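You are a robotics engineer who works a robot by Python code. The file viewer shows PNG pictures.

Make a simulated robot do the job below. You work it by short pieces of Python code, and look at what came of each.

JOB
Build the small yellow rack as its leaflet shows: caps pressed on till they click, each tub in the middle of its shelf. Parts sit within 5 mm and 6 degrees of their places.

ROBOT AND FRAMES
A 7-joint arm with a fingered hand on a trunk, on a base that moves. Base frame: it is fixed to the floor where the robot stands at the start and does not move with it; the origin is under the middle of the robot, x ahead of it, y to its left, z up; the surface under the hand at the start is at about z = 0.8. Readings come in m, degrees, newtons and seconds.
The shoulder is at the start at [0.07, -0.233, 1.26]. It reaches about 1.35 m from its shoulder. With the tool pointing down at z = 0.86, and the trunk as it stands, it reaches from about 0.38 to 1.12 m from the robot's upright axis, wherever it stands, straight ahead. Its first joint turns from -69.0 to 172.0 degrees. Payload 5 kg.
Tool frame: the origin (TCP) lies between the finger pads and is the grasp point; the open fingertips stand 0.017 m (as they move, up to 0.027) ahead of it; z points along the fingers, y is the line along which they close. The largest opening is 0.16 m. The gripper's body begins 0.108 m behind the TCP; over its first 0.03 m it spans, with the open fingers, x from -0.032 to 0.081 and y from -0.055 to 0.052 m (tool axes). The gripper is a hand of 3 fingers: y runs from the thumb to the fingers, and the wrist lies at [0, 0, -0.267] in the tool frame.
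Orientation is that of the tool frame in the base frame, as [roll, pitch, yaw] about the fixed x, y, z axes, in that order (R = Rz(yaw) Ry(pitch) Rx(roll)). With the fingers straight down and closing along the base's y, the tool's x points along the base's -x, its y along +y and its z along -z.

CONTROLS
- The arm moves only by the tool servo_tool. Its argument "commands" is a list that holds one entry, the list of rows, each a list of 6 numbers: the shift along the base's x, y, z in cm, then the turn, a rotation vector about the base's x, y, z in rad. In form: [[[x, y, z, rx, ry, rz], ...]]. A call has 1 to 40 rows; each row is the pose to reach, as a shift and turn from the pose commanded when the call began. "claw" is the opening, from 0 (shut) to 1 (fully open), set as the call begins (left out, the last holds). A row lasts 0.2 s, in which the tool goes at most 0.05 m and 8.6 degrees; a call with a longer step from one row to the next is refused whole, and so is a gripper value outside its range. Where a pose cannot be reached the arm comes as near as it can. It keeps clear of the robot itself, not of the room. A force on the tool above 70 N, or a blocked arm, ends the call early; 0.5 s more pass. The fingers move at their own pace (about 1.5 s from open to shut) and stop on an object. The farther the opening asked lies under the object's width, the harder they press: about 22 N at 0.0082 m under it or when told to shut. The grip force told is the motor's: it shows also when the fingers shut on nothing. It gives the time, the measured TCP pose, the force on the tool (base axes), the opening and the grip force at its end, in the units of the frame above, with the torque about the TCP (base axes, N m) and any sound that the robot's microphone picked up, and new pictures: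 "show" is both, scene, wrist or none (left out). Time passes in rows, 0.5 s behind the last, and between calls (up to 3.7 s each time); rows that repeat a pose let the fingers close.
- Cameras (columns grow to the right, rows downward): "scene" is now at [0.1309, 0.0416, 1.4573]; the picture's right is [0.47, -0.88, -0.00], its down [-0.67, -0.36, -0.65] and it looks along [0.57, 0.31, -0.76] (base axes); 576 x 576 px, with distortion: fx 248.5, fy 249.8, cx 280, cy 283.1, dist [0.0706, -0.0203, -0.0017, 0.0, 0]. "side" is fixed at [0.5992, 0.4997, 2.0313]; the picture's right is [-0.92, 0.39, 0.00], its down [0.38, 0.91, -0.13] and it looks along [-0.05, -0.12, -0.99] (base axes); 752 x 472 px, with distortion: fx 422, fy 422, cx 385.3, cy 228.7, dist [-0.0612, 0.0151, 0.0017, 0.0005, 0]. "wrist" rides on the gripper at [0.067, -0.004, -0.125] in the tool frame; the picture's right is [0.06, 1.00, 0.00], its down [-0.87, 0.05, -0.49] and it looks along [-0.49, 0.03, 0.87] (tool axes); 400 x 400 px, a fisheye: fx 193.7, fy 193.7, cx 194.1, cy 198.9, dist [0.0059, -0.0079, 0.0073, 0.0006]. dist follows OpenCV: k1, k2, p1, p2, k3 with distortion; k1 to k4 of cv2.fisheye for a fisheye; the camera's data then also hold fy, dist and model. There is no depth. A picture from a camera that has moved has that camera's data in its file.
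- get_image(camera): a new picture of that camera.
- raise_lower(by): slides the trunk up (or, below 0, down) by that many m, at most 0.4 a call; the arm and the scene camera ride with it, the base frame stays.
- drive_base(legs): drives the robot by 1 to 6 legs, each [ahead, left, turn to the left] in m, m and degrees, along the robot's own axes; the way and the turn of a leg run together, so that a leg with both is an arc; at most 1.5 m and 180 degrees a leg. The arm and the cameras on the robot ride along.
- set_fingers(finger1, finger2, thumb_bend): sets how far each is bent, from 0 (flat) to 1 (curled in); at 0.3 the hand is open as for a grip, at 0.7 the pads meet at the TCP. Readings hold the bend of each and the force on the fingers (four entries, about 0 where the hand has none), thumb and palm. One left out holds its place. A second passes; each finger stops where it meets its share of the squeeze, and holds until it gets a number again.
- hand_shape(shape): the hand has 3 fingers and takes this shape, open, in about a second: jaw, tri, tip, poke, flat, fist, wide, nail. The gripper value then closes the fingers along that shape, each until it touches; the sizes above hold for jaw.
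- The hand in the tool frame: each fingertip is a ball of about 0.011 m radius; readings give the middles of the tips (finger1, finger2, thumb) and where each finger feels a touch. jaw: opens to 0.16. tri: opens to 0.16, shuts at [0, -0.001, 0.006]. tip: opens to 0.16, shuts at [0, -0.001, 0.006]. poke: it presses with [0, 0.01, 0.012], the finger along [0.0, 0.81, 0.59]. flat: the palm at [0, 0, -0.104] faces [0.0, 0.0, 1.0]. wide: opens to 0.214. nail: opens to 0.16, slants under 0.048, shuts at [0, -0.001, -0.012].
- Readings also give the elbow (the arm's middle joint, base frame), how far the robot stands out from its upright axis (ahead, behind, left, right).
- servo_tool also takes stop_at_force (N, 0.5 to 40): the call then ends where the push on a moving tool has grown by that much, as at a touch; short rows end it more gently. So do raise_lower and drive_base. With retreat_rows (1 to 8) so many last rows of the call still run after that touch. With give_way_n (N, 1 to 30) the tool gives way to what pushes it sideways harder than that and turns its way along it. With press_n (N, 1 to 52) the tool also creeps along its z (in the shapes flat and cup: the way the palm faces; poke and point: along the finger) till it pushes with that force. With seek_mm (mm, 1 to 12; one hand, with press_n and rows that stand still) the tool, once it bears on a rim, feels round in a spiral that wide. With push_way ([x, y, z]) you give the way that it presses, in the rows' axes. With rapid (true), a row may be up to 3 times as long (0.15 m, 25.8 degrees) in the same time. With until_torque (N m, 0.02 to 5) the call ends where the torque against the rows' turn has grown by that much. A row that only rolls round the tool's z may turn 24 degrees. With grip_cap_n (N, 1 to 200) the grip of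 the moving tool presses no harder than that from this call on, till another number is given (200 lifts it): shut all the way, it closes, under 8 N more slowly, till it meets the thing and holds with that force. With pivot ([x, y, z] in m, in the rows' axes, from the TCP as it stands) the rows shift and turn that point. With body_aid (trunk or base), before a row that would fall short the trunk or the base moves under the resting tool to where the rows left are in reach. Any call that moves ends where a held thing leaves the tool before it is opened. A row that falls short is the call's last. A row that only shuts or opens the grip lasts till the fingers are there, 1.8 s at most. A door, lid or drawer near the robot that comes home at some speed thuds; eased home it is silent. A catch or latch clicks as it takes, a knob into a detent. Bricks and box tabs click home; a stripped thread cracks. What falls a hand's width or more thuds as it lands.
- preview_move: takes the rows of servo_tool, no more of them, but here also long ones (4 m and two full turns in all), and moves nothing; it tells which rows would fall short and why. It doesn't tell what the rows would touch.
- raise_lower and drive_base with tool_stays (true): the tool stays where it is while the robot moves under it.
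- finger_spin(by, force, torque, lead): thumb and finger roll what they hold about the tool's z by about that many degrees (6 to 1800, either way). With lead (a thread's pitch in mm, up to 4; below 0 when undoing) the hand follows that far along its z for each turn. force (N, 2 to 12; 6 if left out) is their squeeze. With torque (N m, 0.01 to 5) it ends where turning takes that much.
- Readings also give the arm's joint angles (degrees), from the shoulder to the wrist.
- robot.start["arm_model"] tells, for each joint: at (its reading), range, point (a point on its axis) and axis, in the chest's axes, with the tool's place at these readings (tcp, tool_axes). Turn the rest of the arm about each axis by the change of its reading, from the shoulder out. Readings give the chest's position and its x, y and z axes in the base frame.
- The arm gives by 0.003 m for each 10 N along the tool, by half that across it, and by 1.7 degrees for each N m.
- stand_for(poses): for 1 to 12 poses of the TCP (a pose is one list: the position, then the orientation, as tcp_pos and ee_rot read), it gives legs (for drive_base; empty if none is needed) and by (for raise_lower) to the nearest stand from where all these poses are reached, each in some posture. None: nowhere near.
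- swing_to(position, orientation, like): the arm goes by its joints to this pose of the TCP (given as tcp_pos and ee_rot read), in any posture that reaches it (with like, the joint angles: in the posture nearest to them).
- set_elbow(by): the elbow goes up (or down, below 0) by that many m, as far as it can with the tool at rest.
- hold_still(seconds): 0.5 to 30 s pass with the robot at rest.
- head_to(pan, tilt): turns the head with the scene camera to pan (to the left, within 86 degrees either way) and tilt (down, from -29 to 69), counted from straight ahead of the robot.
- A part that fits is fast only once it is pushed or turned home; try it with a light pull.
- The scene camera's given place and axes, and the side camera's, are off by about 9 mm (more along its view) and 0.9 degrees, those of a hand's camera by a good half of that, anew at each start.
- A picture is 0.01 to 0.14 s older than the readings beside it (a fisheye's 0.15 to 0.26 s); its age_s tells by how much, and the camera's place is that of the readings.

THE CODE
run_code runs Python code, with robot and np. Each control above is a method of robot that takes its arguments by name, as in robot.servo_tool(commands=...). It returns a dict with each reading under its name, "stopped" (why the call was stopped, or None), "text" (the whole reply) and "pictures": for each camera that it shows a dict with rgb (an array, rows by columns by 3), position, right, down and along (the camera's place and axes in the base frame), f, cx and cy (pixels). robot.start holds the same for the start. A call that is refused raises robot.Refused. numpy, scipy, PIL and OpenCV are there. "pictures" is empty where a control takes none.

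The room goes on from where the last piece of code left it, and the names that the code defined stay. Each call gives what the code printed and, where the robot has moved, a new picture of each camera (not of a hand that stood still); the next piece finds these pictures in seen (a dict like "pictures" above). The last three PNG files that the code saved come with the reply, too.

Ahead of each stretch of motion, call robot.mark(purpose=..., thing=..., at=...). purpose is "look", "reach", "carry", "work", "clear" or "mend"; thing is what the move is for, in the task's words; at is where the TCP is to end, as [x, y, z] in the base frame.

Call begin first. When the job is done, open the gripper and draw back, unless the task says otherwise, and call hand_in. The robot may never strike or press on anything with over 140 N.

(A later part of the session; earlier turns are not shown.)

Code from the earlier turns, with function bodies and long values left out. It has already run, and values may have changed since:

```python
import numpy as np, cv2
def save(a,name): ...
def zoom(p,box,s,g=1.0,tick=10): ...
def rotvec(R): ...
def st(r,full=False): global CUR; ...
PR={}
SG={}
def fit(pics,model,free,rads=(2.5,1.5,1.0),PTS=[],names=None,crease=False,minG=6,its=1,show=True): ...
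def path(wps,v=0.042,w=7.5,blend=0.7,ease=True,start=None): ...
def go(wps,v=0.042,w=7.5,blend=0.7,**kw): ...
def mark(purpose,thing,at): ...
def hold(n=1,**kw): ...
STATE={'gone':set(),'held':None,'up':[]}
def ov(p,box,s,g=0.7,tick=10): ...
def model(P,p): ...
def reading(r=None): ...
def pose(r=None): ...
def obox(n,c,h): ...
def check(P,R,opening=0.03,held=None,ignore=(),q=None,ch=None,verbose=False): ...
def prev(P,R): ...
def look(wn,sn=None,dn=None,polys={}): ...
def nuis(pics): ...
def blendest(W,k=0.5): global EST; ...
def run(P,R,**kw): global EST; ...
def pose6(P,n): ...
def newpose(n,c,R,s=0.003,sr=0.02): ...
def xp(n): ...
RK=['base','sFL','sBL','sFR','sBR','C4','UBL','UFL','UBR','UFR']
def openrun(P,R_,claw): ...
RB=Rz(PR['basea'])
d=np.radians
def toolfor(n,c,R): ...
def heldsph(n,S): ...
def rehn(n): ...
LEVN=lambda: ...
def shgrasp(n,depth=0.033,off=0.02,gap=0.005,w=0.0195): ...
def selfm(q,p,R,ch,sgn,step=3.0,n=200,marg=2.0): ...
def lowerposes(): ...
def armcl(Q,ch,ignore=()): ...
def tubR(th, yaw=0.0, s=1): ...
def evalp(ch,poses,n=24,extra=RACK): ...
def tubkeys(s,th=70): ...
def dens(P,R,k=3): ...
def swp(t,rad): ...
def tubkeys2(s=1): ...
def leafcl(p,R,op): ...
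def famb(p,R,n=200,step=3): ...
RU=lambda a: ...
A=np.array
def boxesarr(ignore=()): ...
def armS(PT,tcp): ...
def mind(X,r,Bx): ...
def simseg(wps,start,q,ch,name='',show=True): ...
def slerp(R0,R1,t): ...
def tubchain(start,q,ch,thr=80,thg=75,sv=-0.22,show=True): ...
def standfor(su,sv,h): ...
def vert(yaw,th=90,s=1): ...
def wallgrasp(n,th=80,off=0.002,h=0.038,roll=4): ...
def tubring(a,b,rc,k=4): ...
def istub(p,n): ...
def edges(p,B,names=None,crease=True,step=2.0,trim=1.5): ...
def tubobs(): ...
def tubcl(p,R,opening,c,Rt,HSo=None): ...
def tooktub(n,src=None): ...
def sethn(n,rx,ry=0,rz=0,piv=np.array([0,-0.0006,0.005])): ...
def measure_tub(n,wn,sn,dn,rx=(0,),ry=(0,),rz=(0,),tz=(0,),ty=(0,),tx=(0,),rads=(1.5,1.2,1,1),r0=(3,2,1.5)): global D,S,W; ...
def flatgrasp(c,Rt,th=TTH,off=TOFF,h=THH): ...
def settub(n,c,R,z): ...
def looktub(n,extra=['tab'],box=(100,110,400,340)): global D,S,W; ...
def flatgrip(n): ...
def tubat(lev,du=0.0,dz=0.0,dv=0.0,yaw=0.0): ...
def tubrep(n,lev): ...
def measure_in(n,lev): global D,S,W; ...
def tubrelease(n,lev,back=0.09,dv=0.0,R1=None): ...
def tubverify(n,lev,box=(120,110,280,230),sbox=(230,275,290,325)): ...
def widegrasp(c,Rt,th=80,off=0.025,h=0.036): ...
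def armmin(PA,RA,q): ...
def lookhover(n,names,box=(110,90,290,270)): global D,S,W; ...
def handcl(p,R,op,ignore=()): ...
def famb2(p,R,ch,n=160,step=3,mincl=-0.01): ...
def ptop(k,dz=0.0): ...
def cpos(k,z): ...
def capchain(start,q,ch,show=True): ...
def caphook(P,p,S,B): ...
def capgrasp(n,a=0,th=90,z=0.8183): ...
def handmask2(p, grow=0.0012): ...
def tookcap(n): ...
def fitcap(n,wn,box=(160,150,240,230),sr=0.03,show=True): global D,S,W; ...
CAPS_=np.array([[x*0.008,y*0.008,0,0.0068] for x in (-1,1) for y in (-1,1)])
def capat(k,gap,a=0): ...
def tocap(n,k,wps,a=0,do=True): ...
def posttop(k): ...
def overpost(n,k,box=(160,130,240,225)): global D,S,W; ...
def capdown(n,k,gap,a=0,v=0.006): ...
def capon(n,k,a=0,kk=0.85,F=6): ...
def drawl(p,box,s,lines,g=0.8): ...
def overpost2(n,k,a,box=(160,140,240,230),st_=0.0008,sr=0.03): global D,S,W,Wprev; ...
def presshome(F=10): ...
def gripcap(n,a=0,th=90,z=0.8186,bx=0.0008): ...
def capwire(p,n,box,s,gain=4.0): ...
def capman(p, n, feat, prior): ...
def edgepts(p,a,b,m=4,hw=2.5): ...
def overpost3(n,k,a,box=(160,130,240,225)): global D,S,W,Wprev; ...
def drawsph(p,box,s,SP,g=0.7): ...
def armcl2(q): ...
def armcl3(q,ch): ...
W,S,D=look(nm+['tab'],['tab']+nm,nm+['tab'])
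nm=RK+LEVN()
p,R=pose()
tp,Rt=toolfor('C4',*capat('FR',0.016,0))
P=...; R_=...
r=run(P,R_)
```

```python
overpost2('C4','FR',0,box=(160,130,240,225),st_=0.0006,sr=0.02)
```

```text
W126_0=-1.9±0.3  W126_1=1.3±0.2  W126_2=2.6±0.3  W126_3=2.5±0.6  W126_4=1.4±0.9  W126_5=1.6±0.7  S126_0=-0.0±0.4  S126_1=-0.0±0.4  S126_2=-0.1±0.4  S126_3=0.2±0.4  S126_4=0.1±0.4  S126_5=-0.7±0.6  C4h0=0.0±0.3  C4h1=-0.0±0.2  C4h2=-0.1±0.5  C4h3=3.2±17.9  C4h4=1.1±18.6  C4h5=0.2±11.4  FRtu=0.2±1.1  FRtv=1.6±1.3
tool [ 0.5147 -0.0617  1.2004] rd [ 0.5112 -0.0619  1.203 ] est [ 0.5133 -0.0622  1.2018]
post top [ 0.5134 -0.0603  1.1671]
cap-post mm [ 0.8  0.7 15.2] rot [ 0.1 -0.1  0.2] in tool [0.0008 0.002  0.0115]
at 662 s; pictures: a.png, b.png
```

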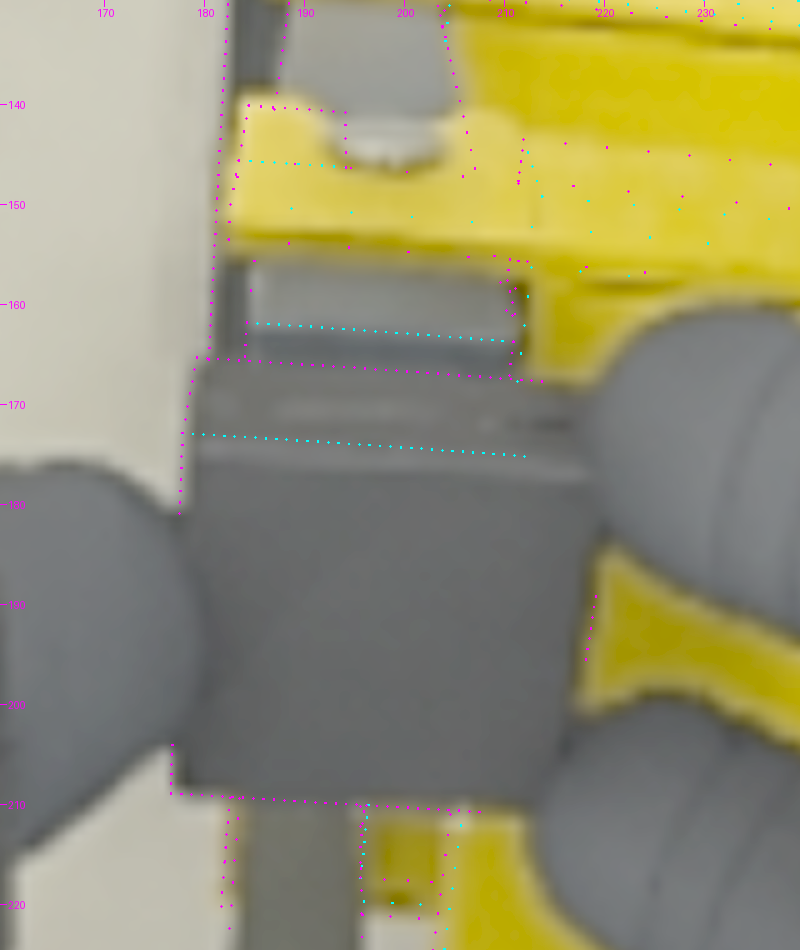

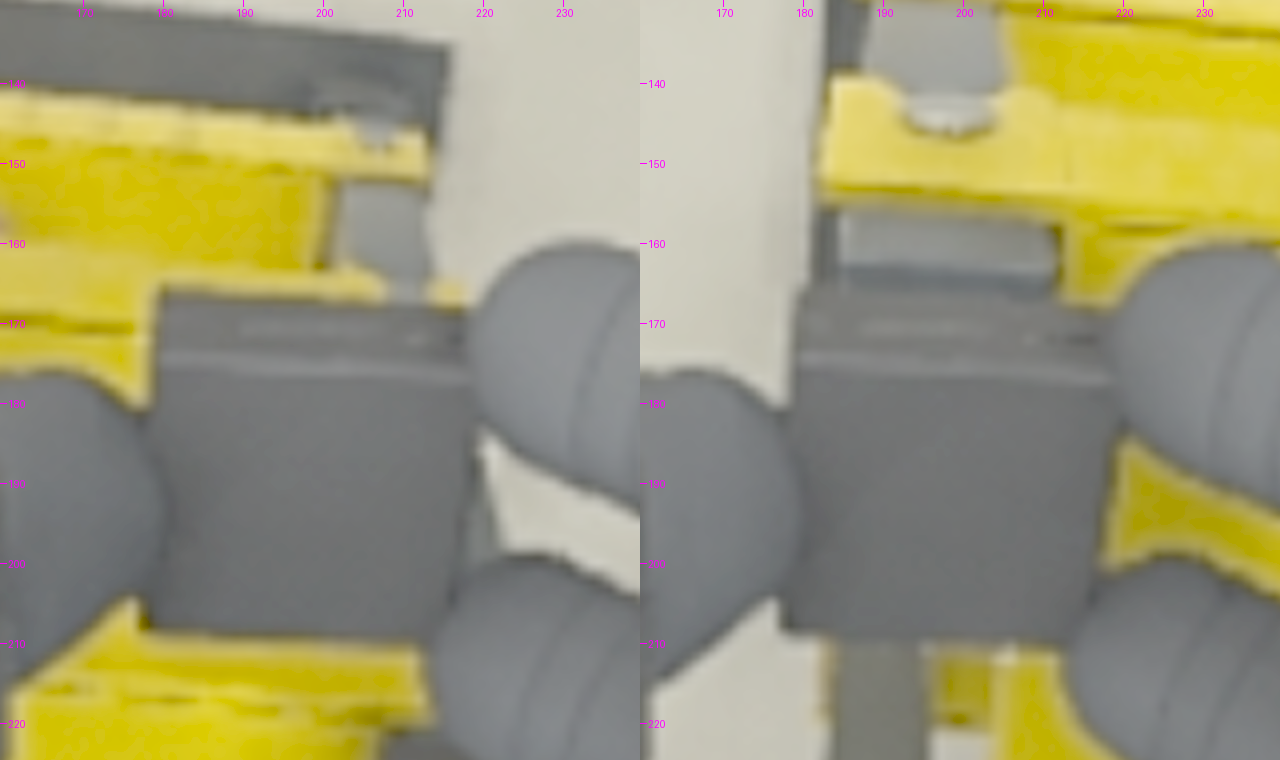

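```python
rehn('C4'); r=capdown('C4','FR',0.003,0)
```

```text
[ -0.8  -0.6 -12.2] [-0.1  0.  -0.2]
t 662.9 tcpT [ 0.5117 -0.0614  1.1906] rot [180.0, 2.3, -157.9] F [0.8 0.3 0.2] M [-0.02  0.02 -0.02] w 0.025 g 21.9 q [117.4, 56.5, -124.6, 116.2, -72.3, 6.2, 52.8] chz 1.5335 stopped None
   reading-est [-0.0021  0.0009  0.0023] 0.26
at 663 s; pictures: scene, wrist, side
```

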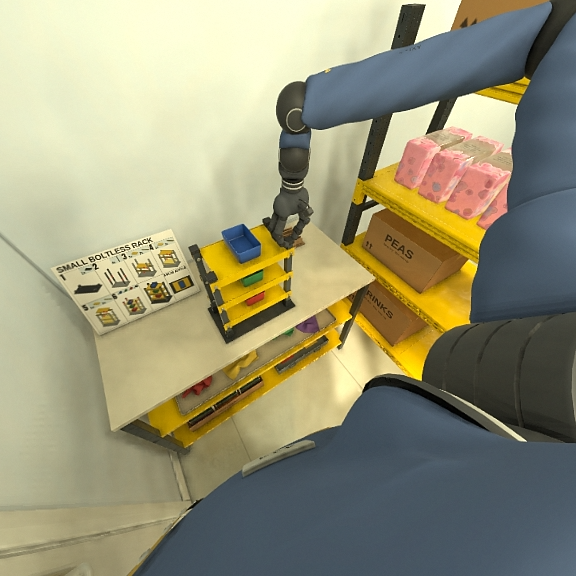

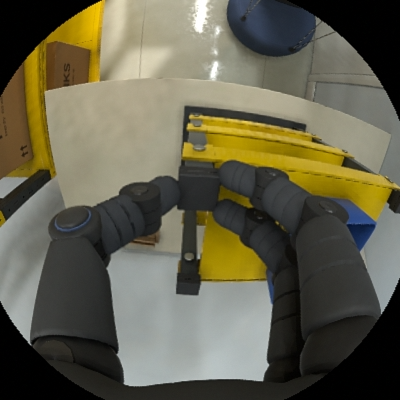

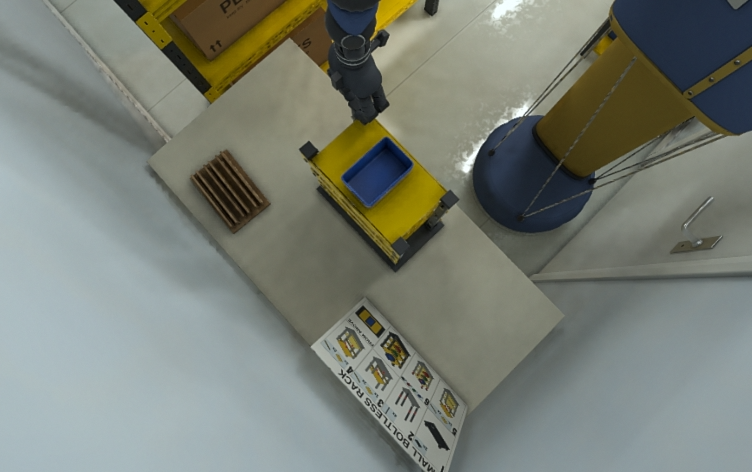

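```python
overpost2('C4','FR',0,box=(160,130,240,225),st_=0.0004,sr=0.015)
```

```text
W127_0=-0.5±0.3  W127_1=2.6±0.2  W127_2=2.1±0.2  W127_3=2.3±0.6  W127_4=1.5±0.9  W127_5=1.9±0.7  S127_0=-0.0±0.4  S127_1=-0.0±0.4  S127_2=-0.1±0.4  S127_3=0.2±0.4  S127_4=0.1±0.4  S127_5=-0.6±0.6  C4h0=-0.0±0.2  C4h1=-0.0±0.2  C4h2=-0.1±0.4  C4h3=1.2±14.0  C4h4=-0.3±14.2  C4h5=0.7±10.1  FRtu=0.1±1.1  FRtv=-0.4±1.6
tool [ 0.5149 -0.0619  1.1899] rd [ 0.5117 -0.0614  1.1906] est [ 0.5139 -0.0623  1.1883]
post top [ 0.5127 -0.0603  1.1671]
cap-post mm [1.7 0.3 4.7] rot [-0.   0.1  0.2] in tool [0.0008 0.0019 0.0115]
at 663 s; pictures: a.png, b.png
```

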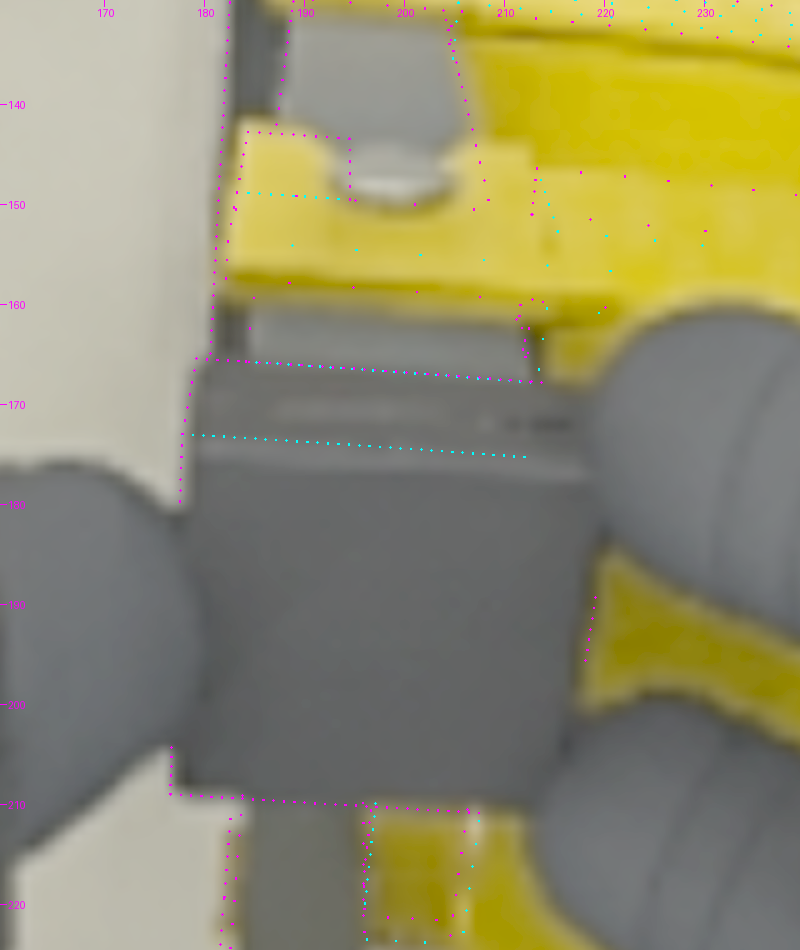

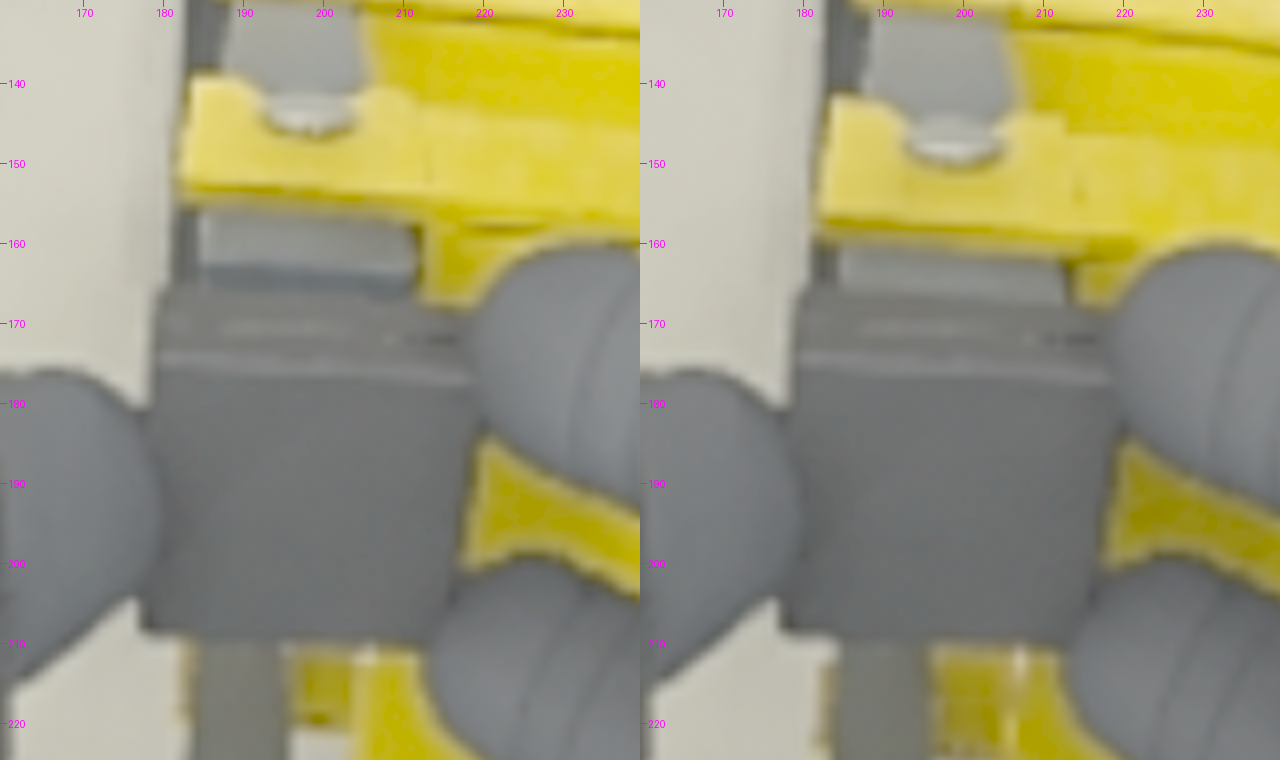

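```python
rehn('C4'); blendest(W,1.0); p,R=pose(); z1=reading()[0][2]
a1=p+[-0.0008,0.0,-0.003]; mark('work','cap',a1-[0,0,0.010])
r=go([(a1,R,0.003),(a1-[0,0,0.014],R,0.003)],blend=0,stop_at_force=4); print('down mm',round((z1-reading()[0][2])*1000,1),r['touch'],r['finger forces'])
```

```text
t 664.6 tcpT [ 0.511  -0.0608  1.1784] rot [180.0, 2.3, -157.9] F [ 1.3  0.6 -1. ] M [0.04 0.   0.01] w 0.025 g 22.1 q [116.2, 56.7, -124.6, 116.2, -71.6, 5.2, 52.7] chz 1.5335 stopped stopped in row 6: the force on the tool changed by as much as was asked; the commanded pose now lies on the row's line, as far along as the tool got
   heard snap
   >> heard: snap
down mm 12.2 [[0.0152, 0.0143, 0.006], [-0.0135, 0.0144, 0.0058], [-0.0002, -0.0146, 0.0049]] [10.0, 9.6, 0.0, 0.0, 19.3, 0.1]
at 665 s; pictures: scene, wrist, side
```

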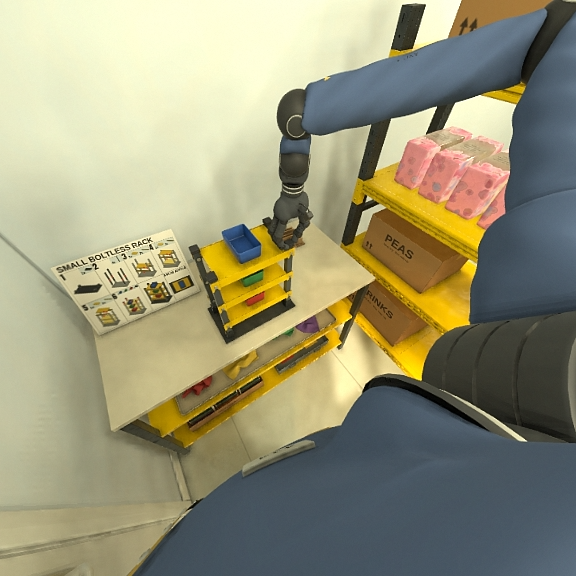

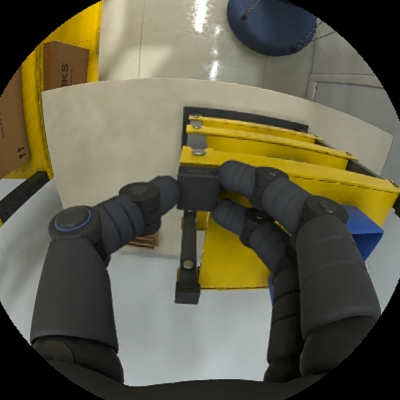

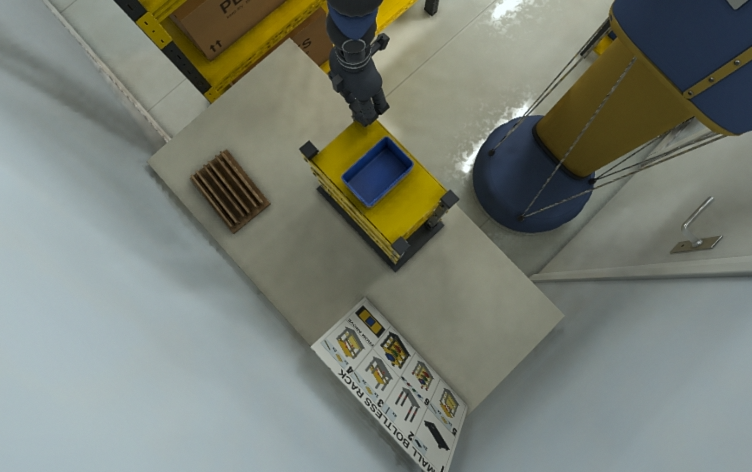

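```python
r=presshome(); print(r['fingertips'])
```

```text
t 665.5 tcpT [ 0.5112 -0.0614  1.1784] rot [-179.8, 2.1, -157.9] F [-0.2  0.7  8.4] M [0.04 0.01 0.02] w 0.0252 g 22.2 q [116.0, 56.3, -124.6, 115.8, -71.8, 5.2, 52.7] chz 1.5342 stopped None
   reading-est [ 0.0002 -0.0006  0.005 ] 0.29
sank mm 0.0 [[0.0148, 0.0144, 0.0056], [-0.014, 0.0144, 0.0065], [-0.0012, -0.0142, 0.0057]] [10.9, 10.7, 0.0, 0.0, 21.0, 0.0]
[[0.015, 0.0228, 0.0053], [-0.0145, 0.0228, 0.0063], [0.0001, -0.0217, 0.0047]]
at 666 s; pictures: scene, wrist, side
```

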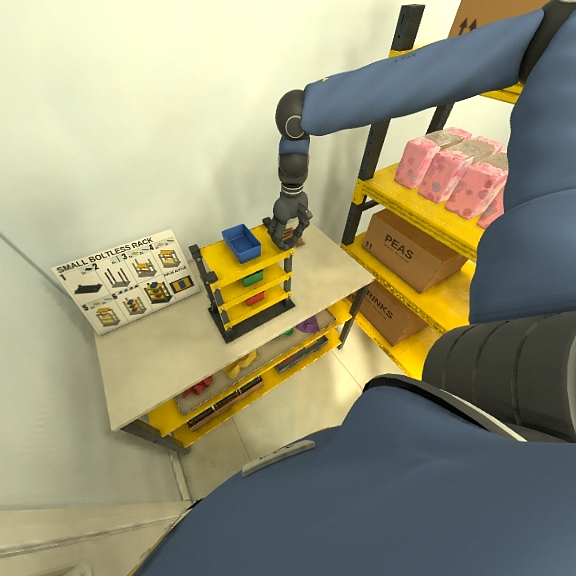

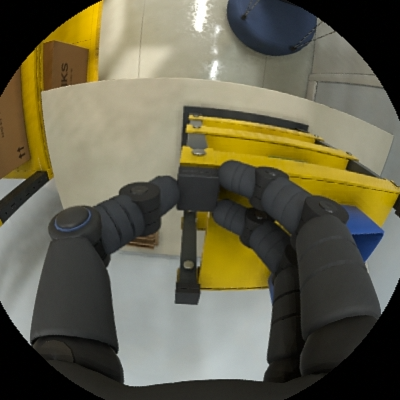

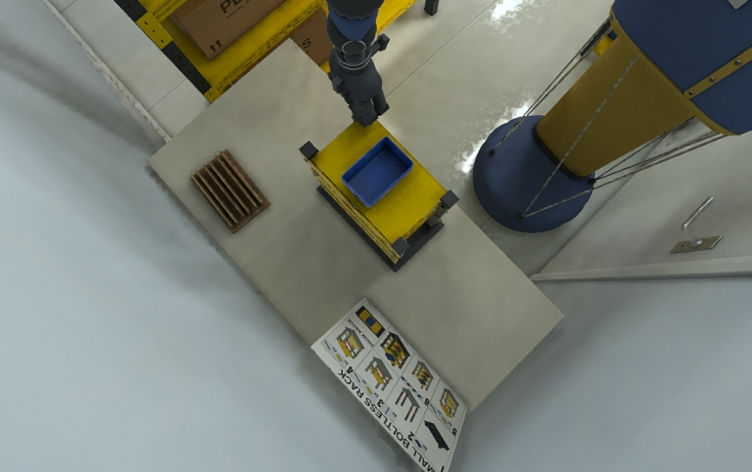

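```python
overpost2('C4','FR',0,box=(160,130,240,225),st_=0.0008,sr=0.02)
```

```text
W128_0=-0.5±0.2  W128_1=2.9±0.2  W128_2=3.2±0.2  W128_3=0.5±0.6  W128_4=2.9±0.9  W128_5=1.5±0.7  S128_0=-0.0±0.4  S128_1=-0.1±0.4  S128_2=-0.2±0.4  S128_3=0.2±0.4  S128_4=0.1±0.4  S128_5=-0.8±0.6  C4h0=-0.1±0.4  C4h1=-0.3±0.2  C4h2=-0.4±0.6  C4h3=-6.4±17.4  C4h4=-0.5±18.8  C4h5=-2.0±11.7  FRtu=-0.3±1.2  FRtv=-1.8±2.8
tool [ 0.5147 -0.0608  1.1758] rd [ 0.5112 -0.0614  1.1784] est [ 0.511  -0.0608  1.1734]
post top [ 0.5123 -0.0602  1.1671]
cap-post mm [ 2.2  1.  -9. ] rot [0.3 0.1 0.2] in tool [0.0006 0.0016 0.011 ]
at 666 s; pictures: a.png, b.png
```

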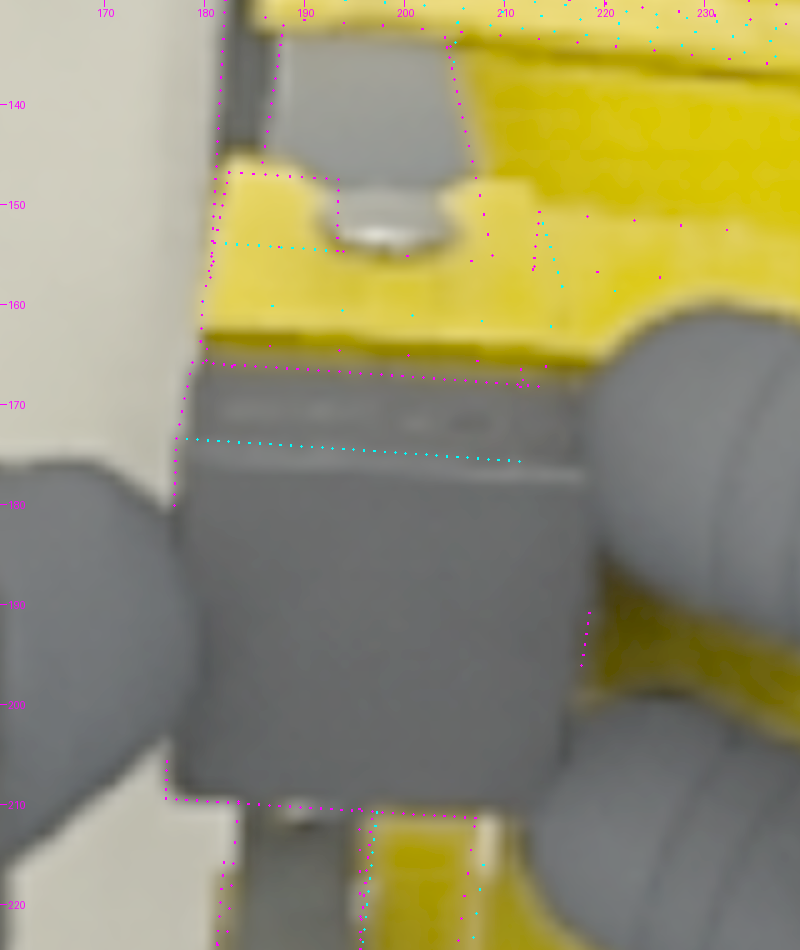

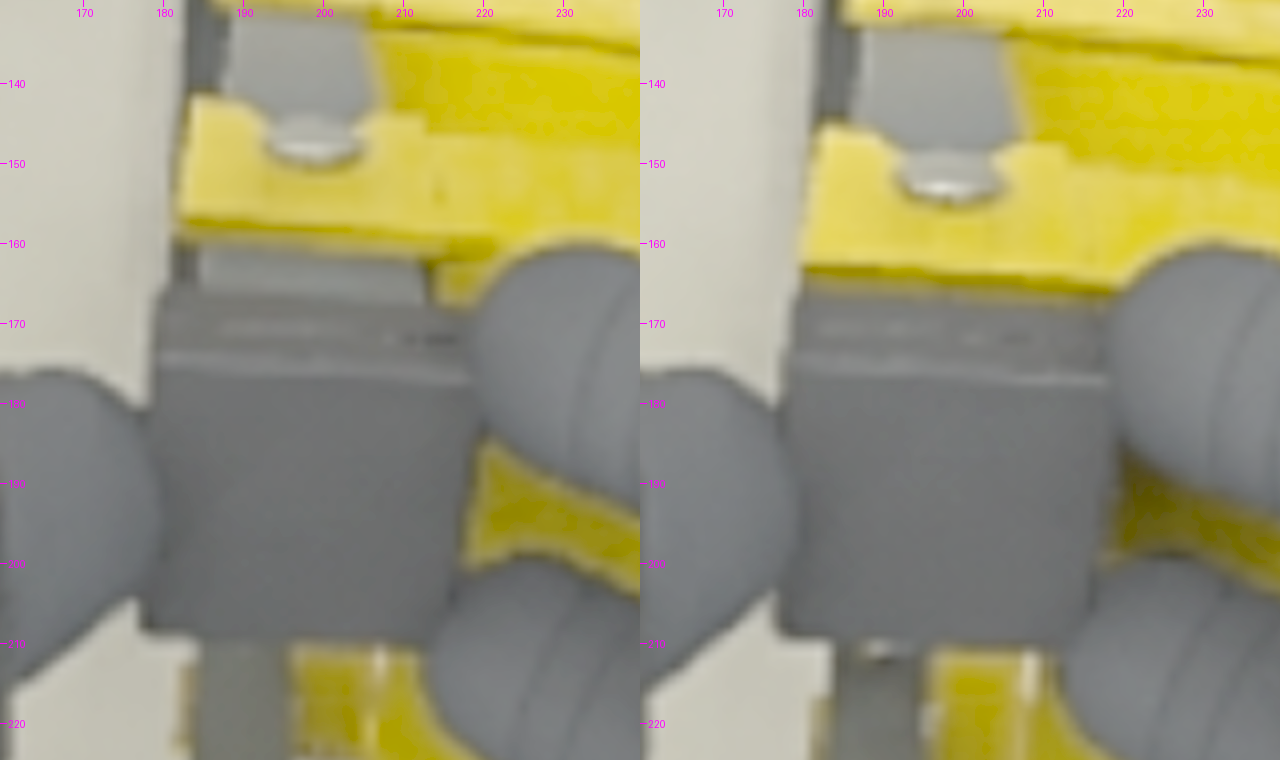

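```python
blendest(W,1.0); p,R=pose(); p1=p+[0,0,0.001]; Re=tubR(72,d(20)); pe=A([0.36,-0.16,1.27])
P1,R1=path([(p1+[0,0,0.02],R,0.014),(p1+[-0.004,-0.004,0.045],R,0.022)],blend=0.6,start=(p1,R))
P,R_=path([(p1+[0,0,0.02],R,0.014),(p1+[-0.006,-0.004,0.055],R,0.025),(pe,Re,0.035)],blend=0.9,start=(p1,R))
obox('cFR',ptop('FR',-0.002),(0.016,0.016,0.007)); check(P[2:],R_[2:],0.046); check(P[-1:],R_[-1:],0.16)
if prev(P,R_):
    t,Rp=posttop('FR'); newpose('C4s',A([0.5135,-0.0602,1.1671+PR['cH']/2-0.0087]),RB); STATE['held']=None; STATE['set'].append('C4')
    mark('clear','cap',pe); r=st(robot.servo_tool(commands=[[[0,0,0.4,0,0,0]]],claw=0.30)); EST=(p1,R)
    r=openrun(P[:5],R_[:5],0.31) if False else openrun(P,R_,0.31); print(r['finger forces'])
```

```text
rows 9 ik False margin (3, 3) qend [ 155.   88. -144.  135.  -81.    2.   24.] elbow [-0.07 -0.45  1.55]
   [(('hand', 'cFR'), (0.017, 0)), (('hand', 'UFR'), (0.024, 0)), (('hand', 'hB4'), (0.033, 0)), (('hand', 'sSh3'), (0.034, 0)), (('hand', 'Tb'), (0.039, 0))]
rows 1 ik False margin (3, 5) qend [ 30.  91. -19. 135. -81.   2.  23.] elbow [-0.08 -0.45  1.55]
   []
every row is in reach
t 666.2 tcpT [ 0.5086 -0.0626  1.1772] rot [-179.7, 2.0, -157.9] F [-0.1  0.7 -0.6] M [-0.02 -0.   -0.02] w 0.0297 g 0.0 q [116.1, 56.5, -124.5, 116.1, -72.0, 5.2, 52.7] chz 1.5333 stopped None
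t 670.3 tcpT [ 0.3551 -0.1615  1.2716] rot [-179.9, 18.2, -139.6] F [-0.8 -0.3 -1.2] M [0.   0.   0.02] w 0.0496 g 0.0 q [130.7, 91.2, -116.5, 135.6, -83.9, 2.1, 23.2] chz 1.534 stopped None
   reading-est [-0.0049 -0.0015  0.0016] 0.48
[0.0, 0.0, 0.0, 0.0, 0.0, 0.0]
at 670 s; pictures: scene, wrist, side
```

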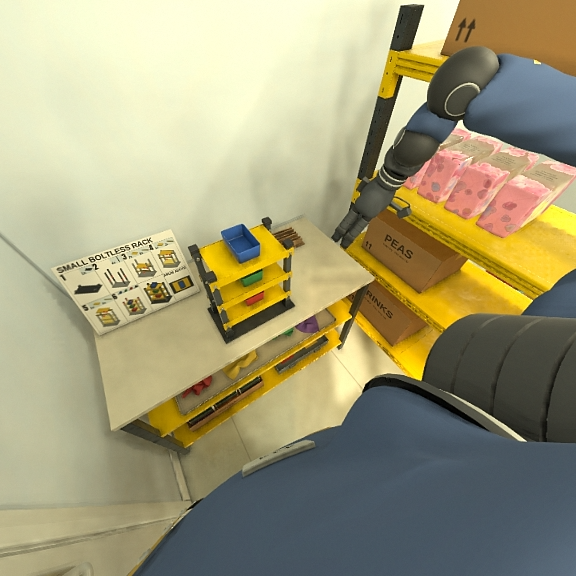

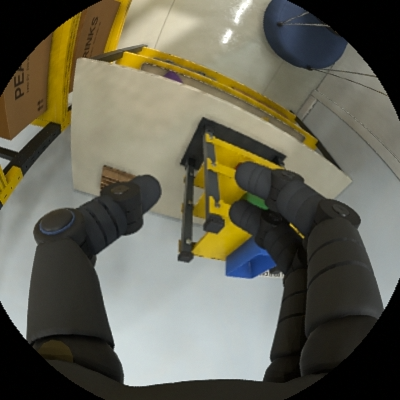

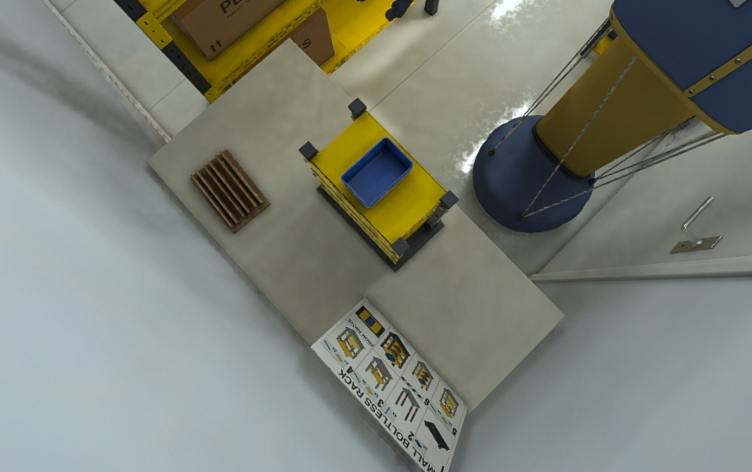

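```python
mark('clear','rack',pose()[0]); r=hold(1,claw=1.0)
```

```text
t 671.8 tcpT [ 0.355  -0.1615  1.2715] rot [-179.9, 18.2, -139.6] F [ 0.4 -0.4 -0.1] M [ 0.03 -0.   -0.01] w 0.1592 g 0.0 q [130.7, 91.2, -116.5, 135.6, -83.9, 2.1, 23.2] chz 1.534 stopped None
   mean force [0.22, -0.08, -0.1]
at 672 s; pictures: scene, wrist, side
```

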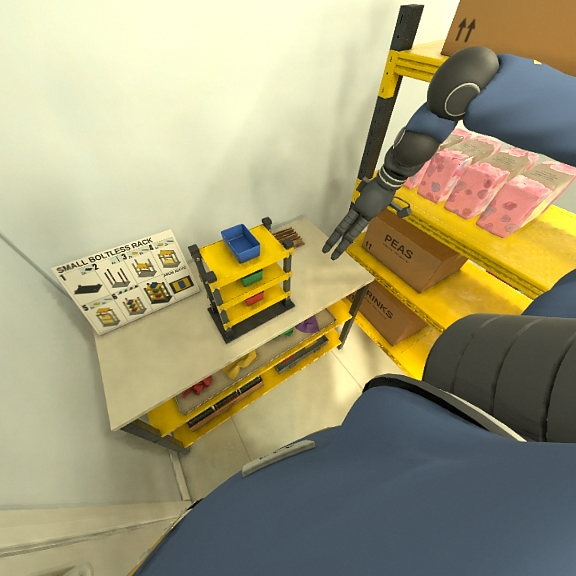

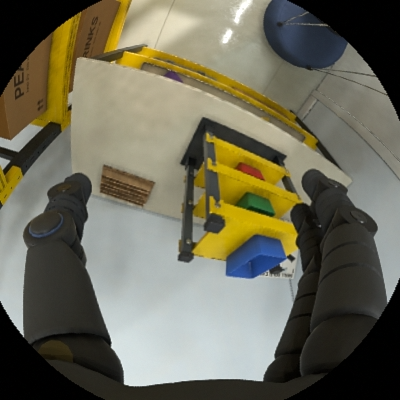

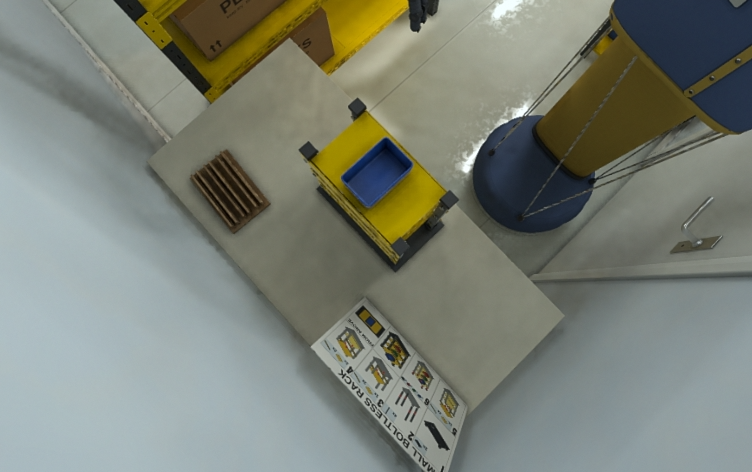

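```python
W,S,D=look(['tab'],['tab'],['tab']); B=model(PR,W); print(list(B.keys()))
save(zoom(S,(175,205,315,350),7,0.7,tick=20),'a.png')
D0=robot.start['pictures']['side']['rgb']; save(np.vstack([D0,D['rgb']]),'b.png'); save(zoom(W,(150,100,330,290),5,0.6,tick=20),'c.png')
```

```text
['tab', 'base', 'sFL', 'sBL', 'sFR', 'sBR', 'UBL', 'UFL', 'UBR', 'UFR', 'B1', 'B1l', 'B1p', 'B1m', 'B2', 'B2l', 'B2p', 'B2m', 'B3', 'B3l', 'B3p', 'B3m', 'B6', 'B6l', 'B6p', 'B6m', 'B4', 'B4l', 'B4p', 'B4m', 'B5', 'B5l', 'B5p', 'B5m', 'Sh1', 'Sh2', 'Sh3', 'stand', 'Tb', 'Tr', 'Tg', 'C1', 'C2', 'C3', 'C4']
at 672 s; pictures: a.png, b.png, c.png
```

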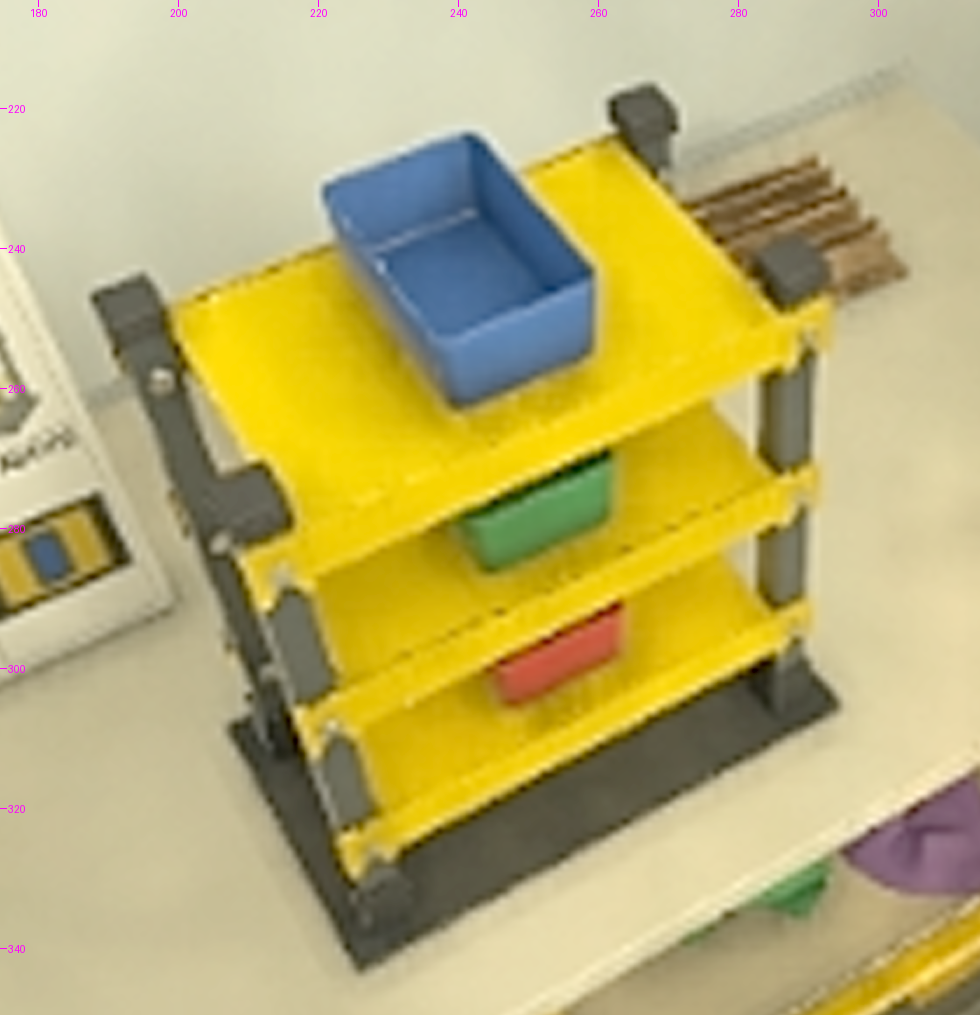

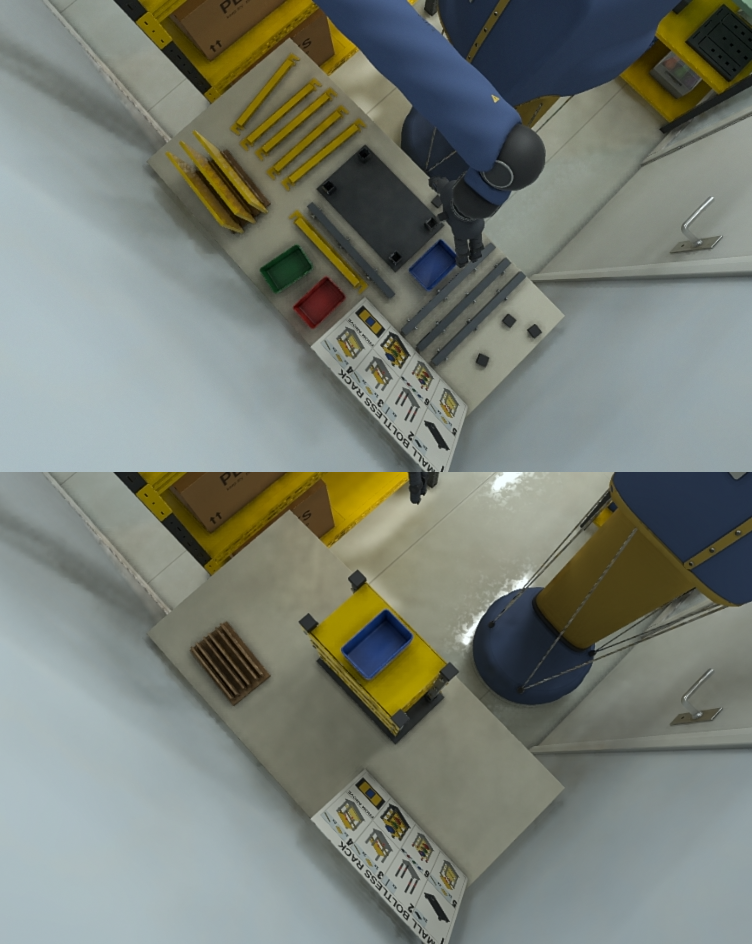

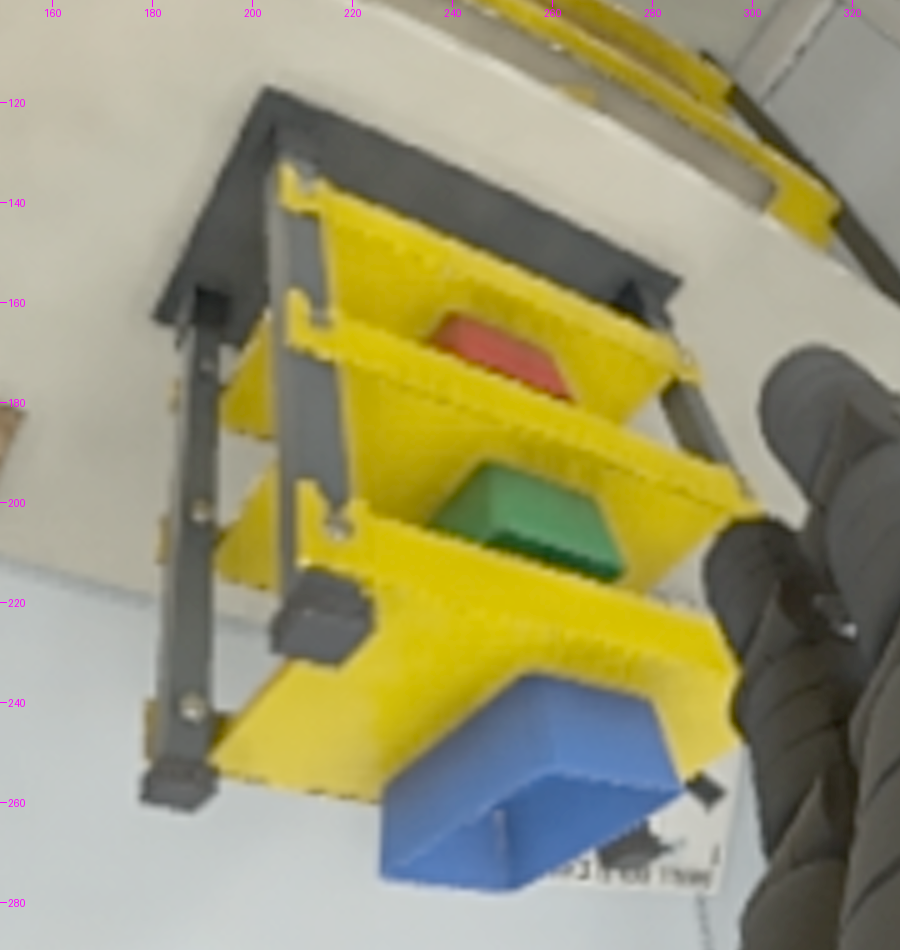

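```python
nm=[k for k in B if k not in('stand',)]; W,S,D=look(nm,nm,nm)
for i in range(3): SG[f"{W['id']}_{i}"]=(0,0.003)
fit([W,S,D],model,nuis([W,S]),(3,2,1.5),show=False,minG=10,crease=True)
fr=nuis([W,S])
for n in ('Tr','Tg','Tb'):
    for i in (0,1,5): k=f'{n}sx{i}'; SG[k]=(PR[k],0.004 if i<3 else 0.04); fr.append(k)
for n in ('C1','C2','C3','C4'):
    for i in (0,1,2,5): k=f'{n}sx{i}'; SG[k]=(PR[k],0.003 if i<3 else 0.05); fr.append(k)
sd=fit([W,S,D],model,fr,(1.5,1.2,1,1),show=False,minG=6,crease=True)
for lev,n in enumerate(('Tr','Tg','Tb')):
    c,R=pose6(PR,n+'s'); c0,R0=tubat(lev); print(n,'offset mm',(RB.T@(c-c0)*1000).round(1),'yaw',np.degrees(rotvec(R@R0.T))[2].round(2))
for n,k in (('C2','BL'),('C3','FL'),('C1','BR'),('C4','FR')):
    c,R=pose6(PR,n+'s'); print(k,'cap - nominal mm',((c-ptop(k,PR['cH']/2-0.0087))*1000).round(1),np.degrees(rotvec(R@RB.T)).round(1))
save(ov(S,(175,205,315,350),7,0.7,tick=20),'a.png'); save(ov(W,(150,100,330,290),5,0.6,tick=20),'b.png'); save(ov(D,(290,90,470,280),5,0.6),'c.png')
```

```text
Tr offset mm [1.1 1.1 0. ] yaw -0.61
Tg offset mm [2.  0.1 0. ] yaw -0.12
Tb offset mm [3.4 0.4 0. ] yaw -0.46
BL cap - nominal mm [1. 0. 1.] [ 0.   0.  -0.5]
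FL cap - nominal mm [-0.6 -0.4 -1.7] [ 0.   0.  -0.6]
BR cap - nominal mm [1.4 0.4 0.6] [ 0.   0.  -0.6]
FR cap - nominal mm [0.2 0.6 0.5] [0.  0.  0.6]
at 672 s; pictures: a.png, b.png, c.png
```

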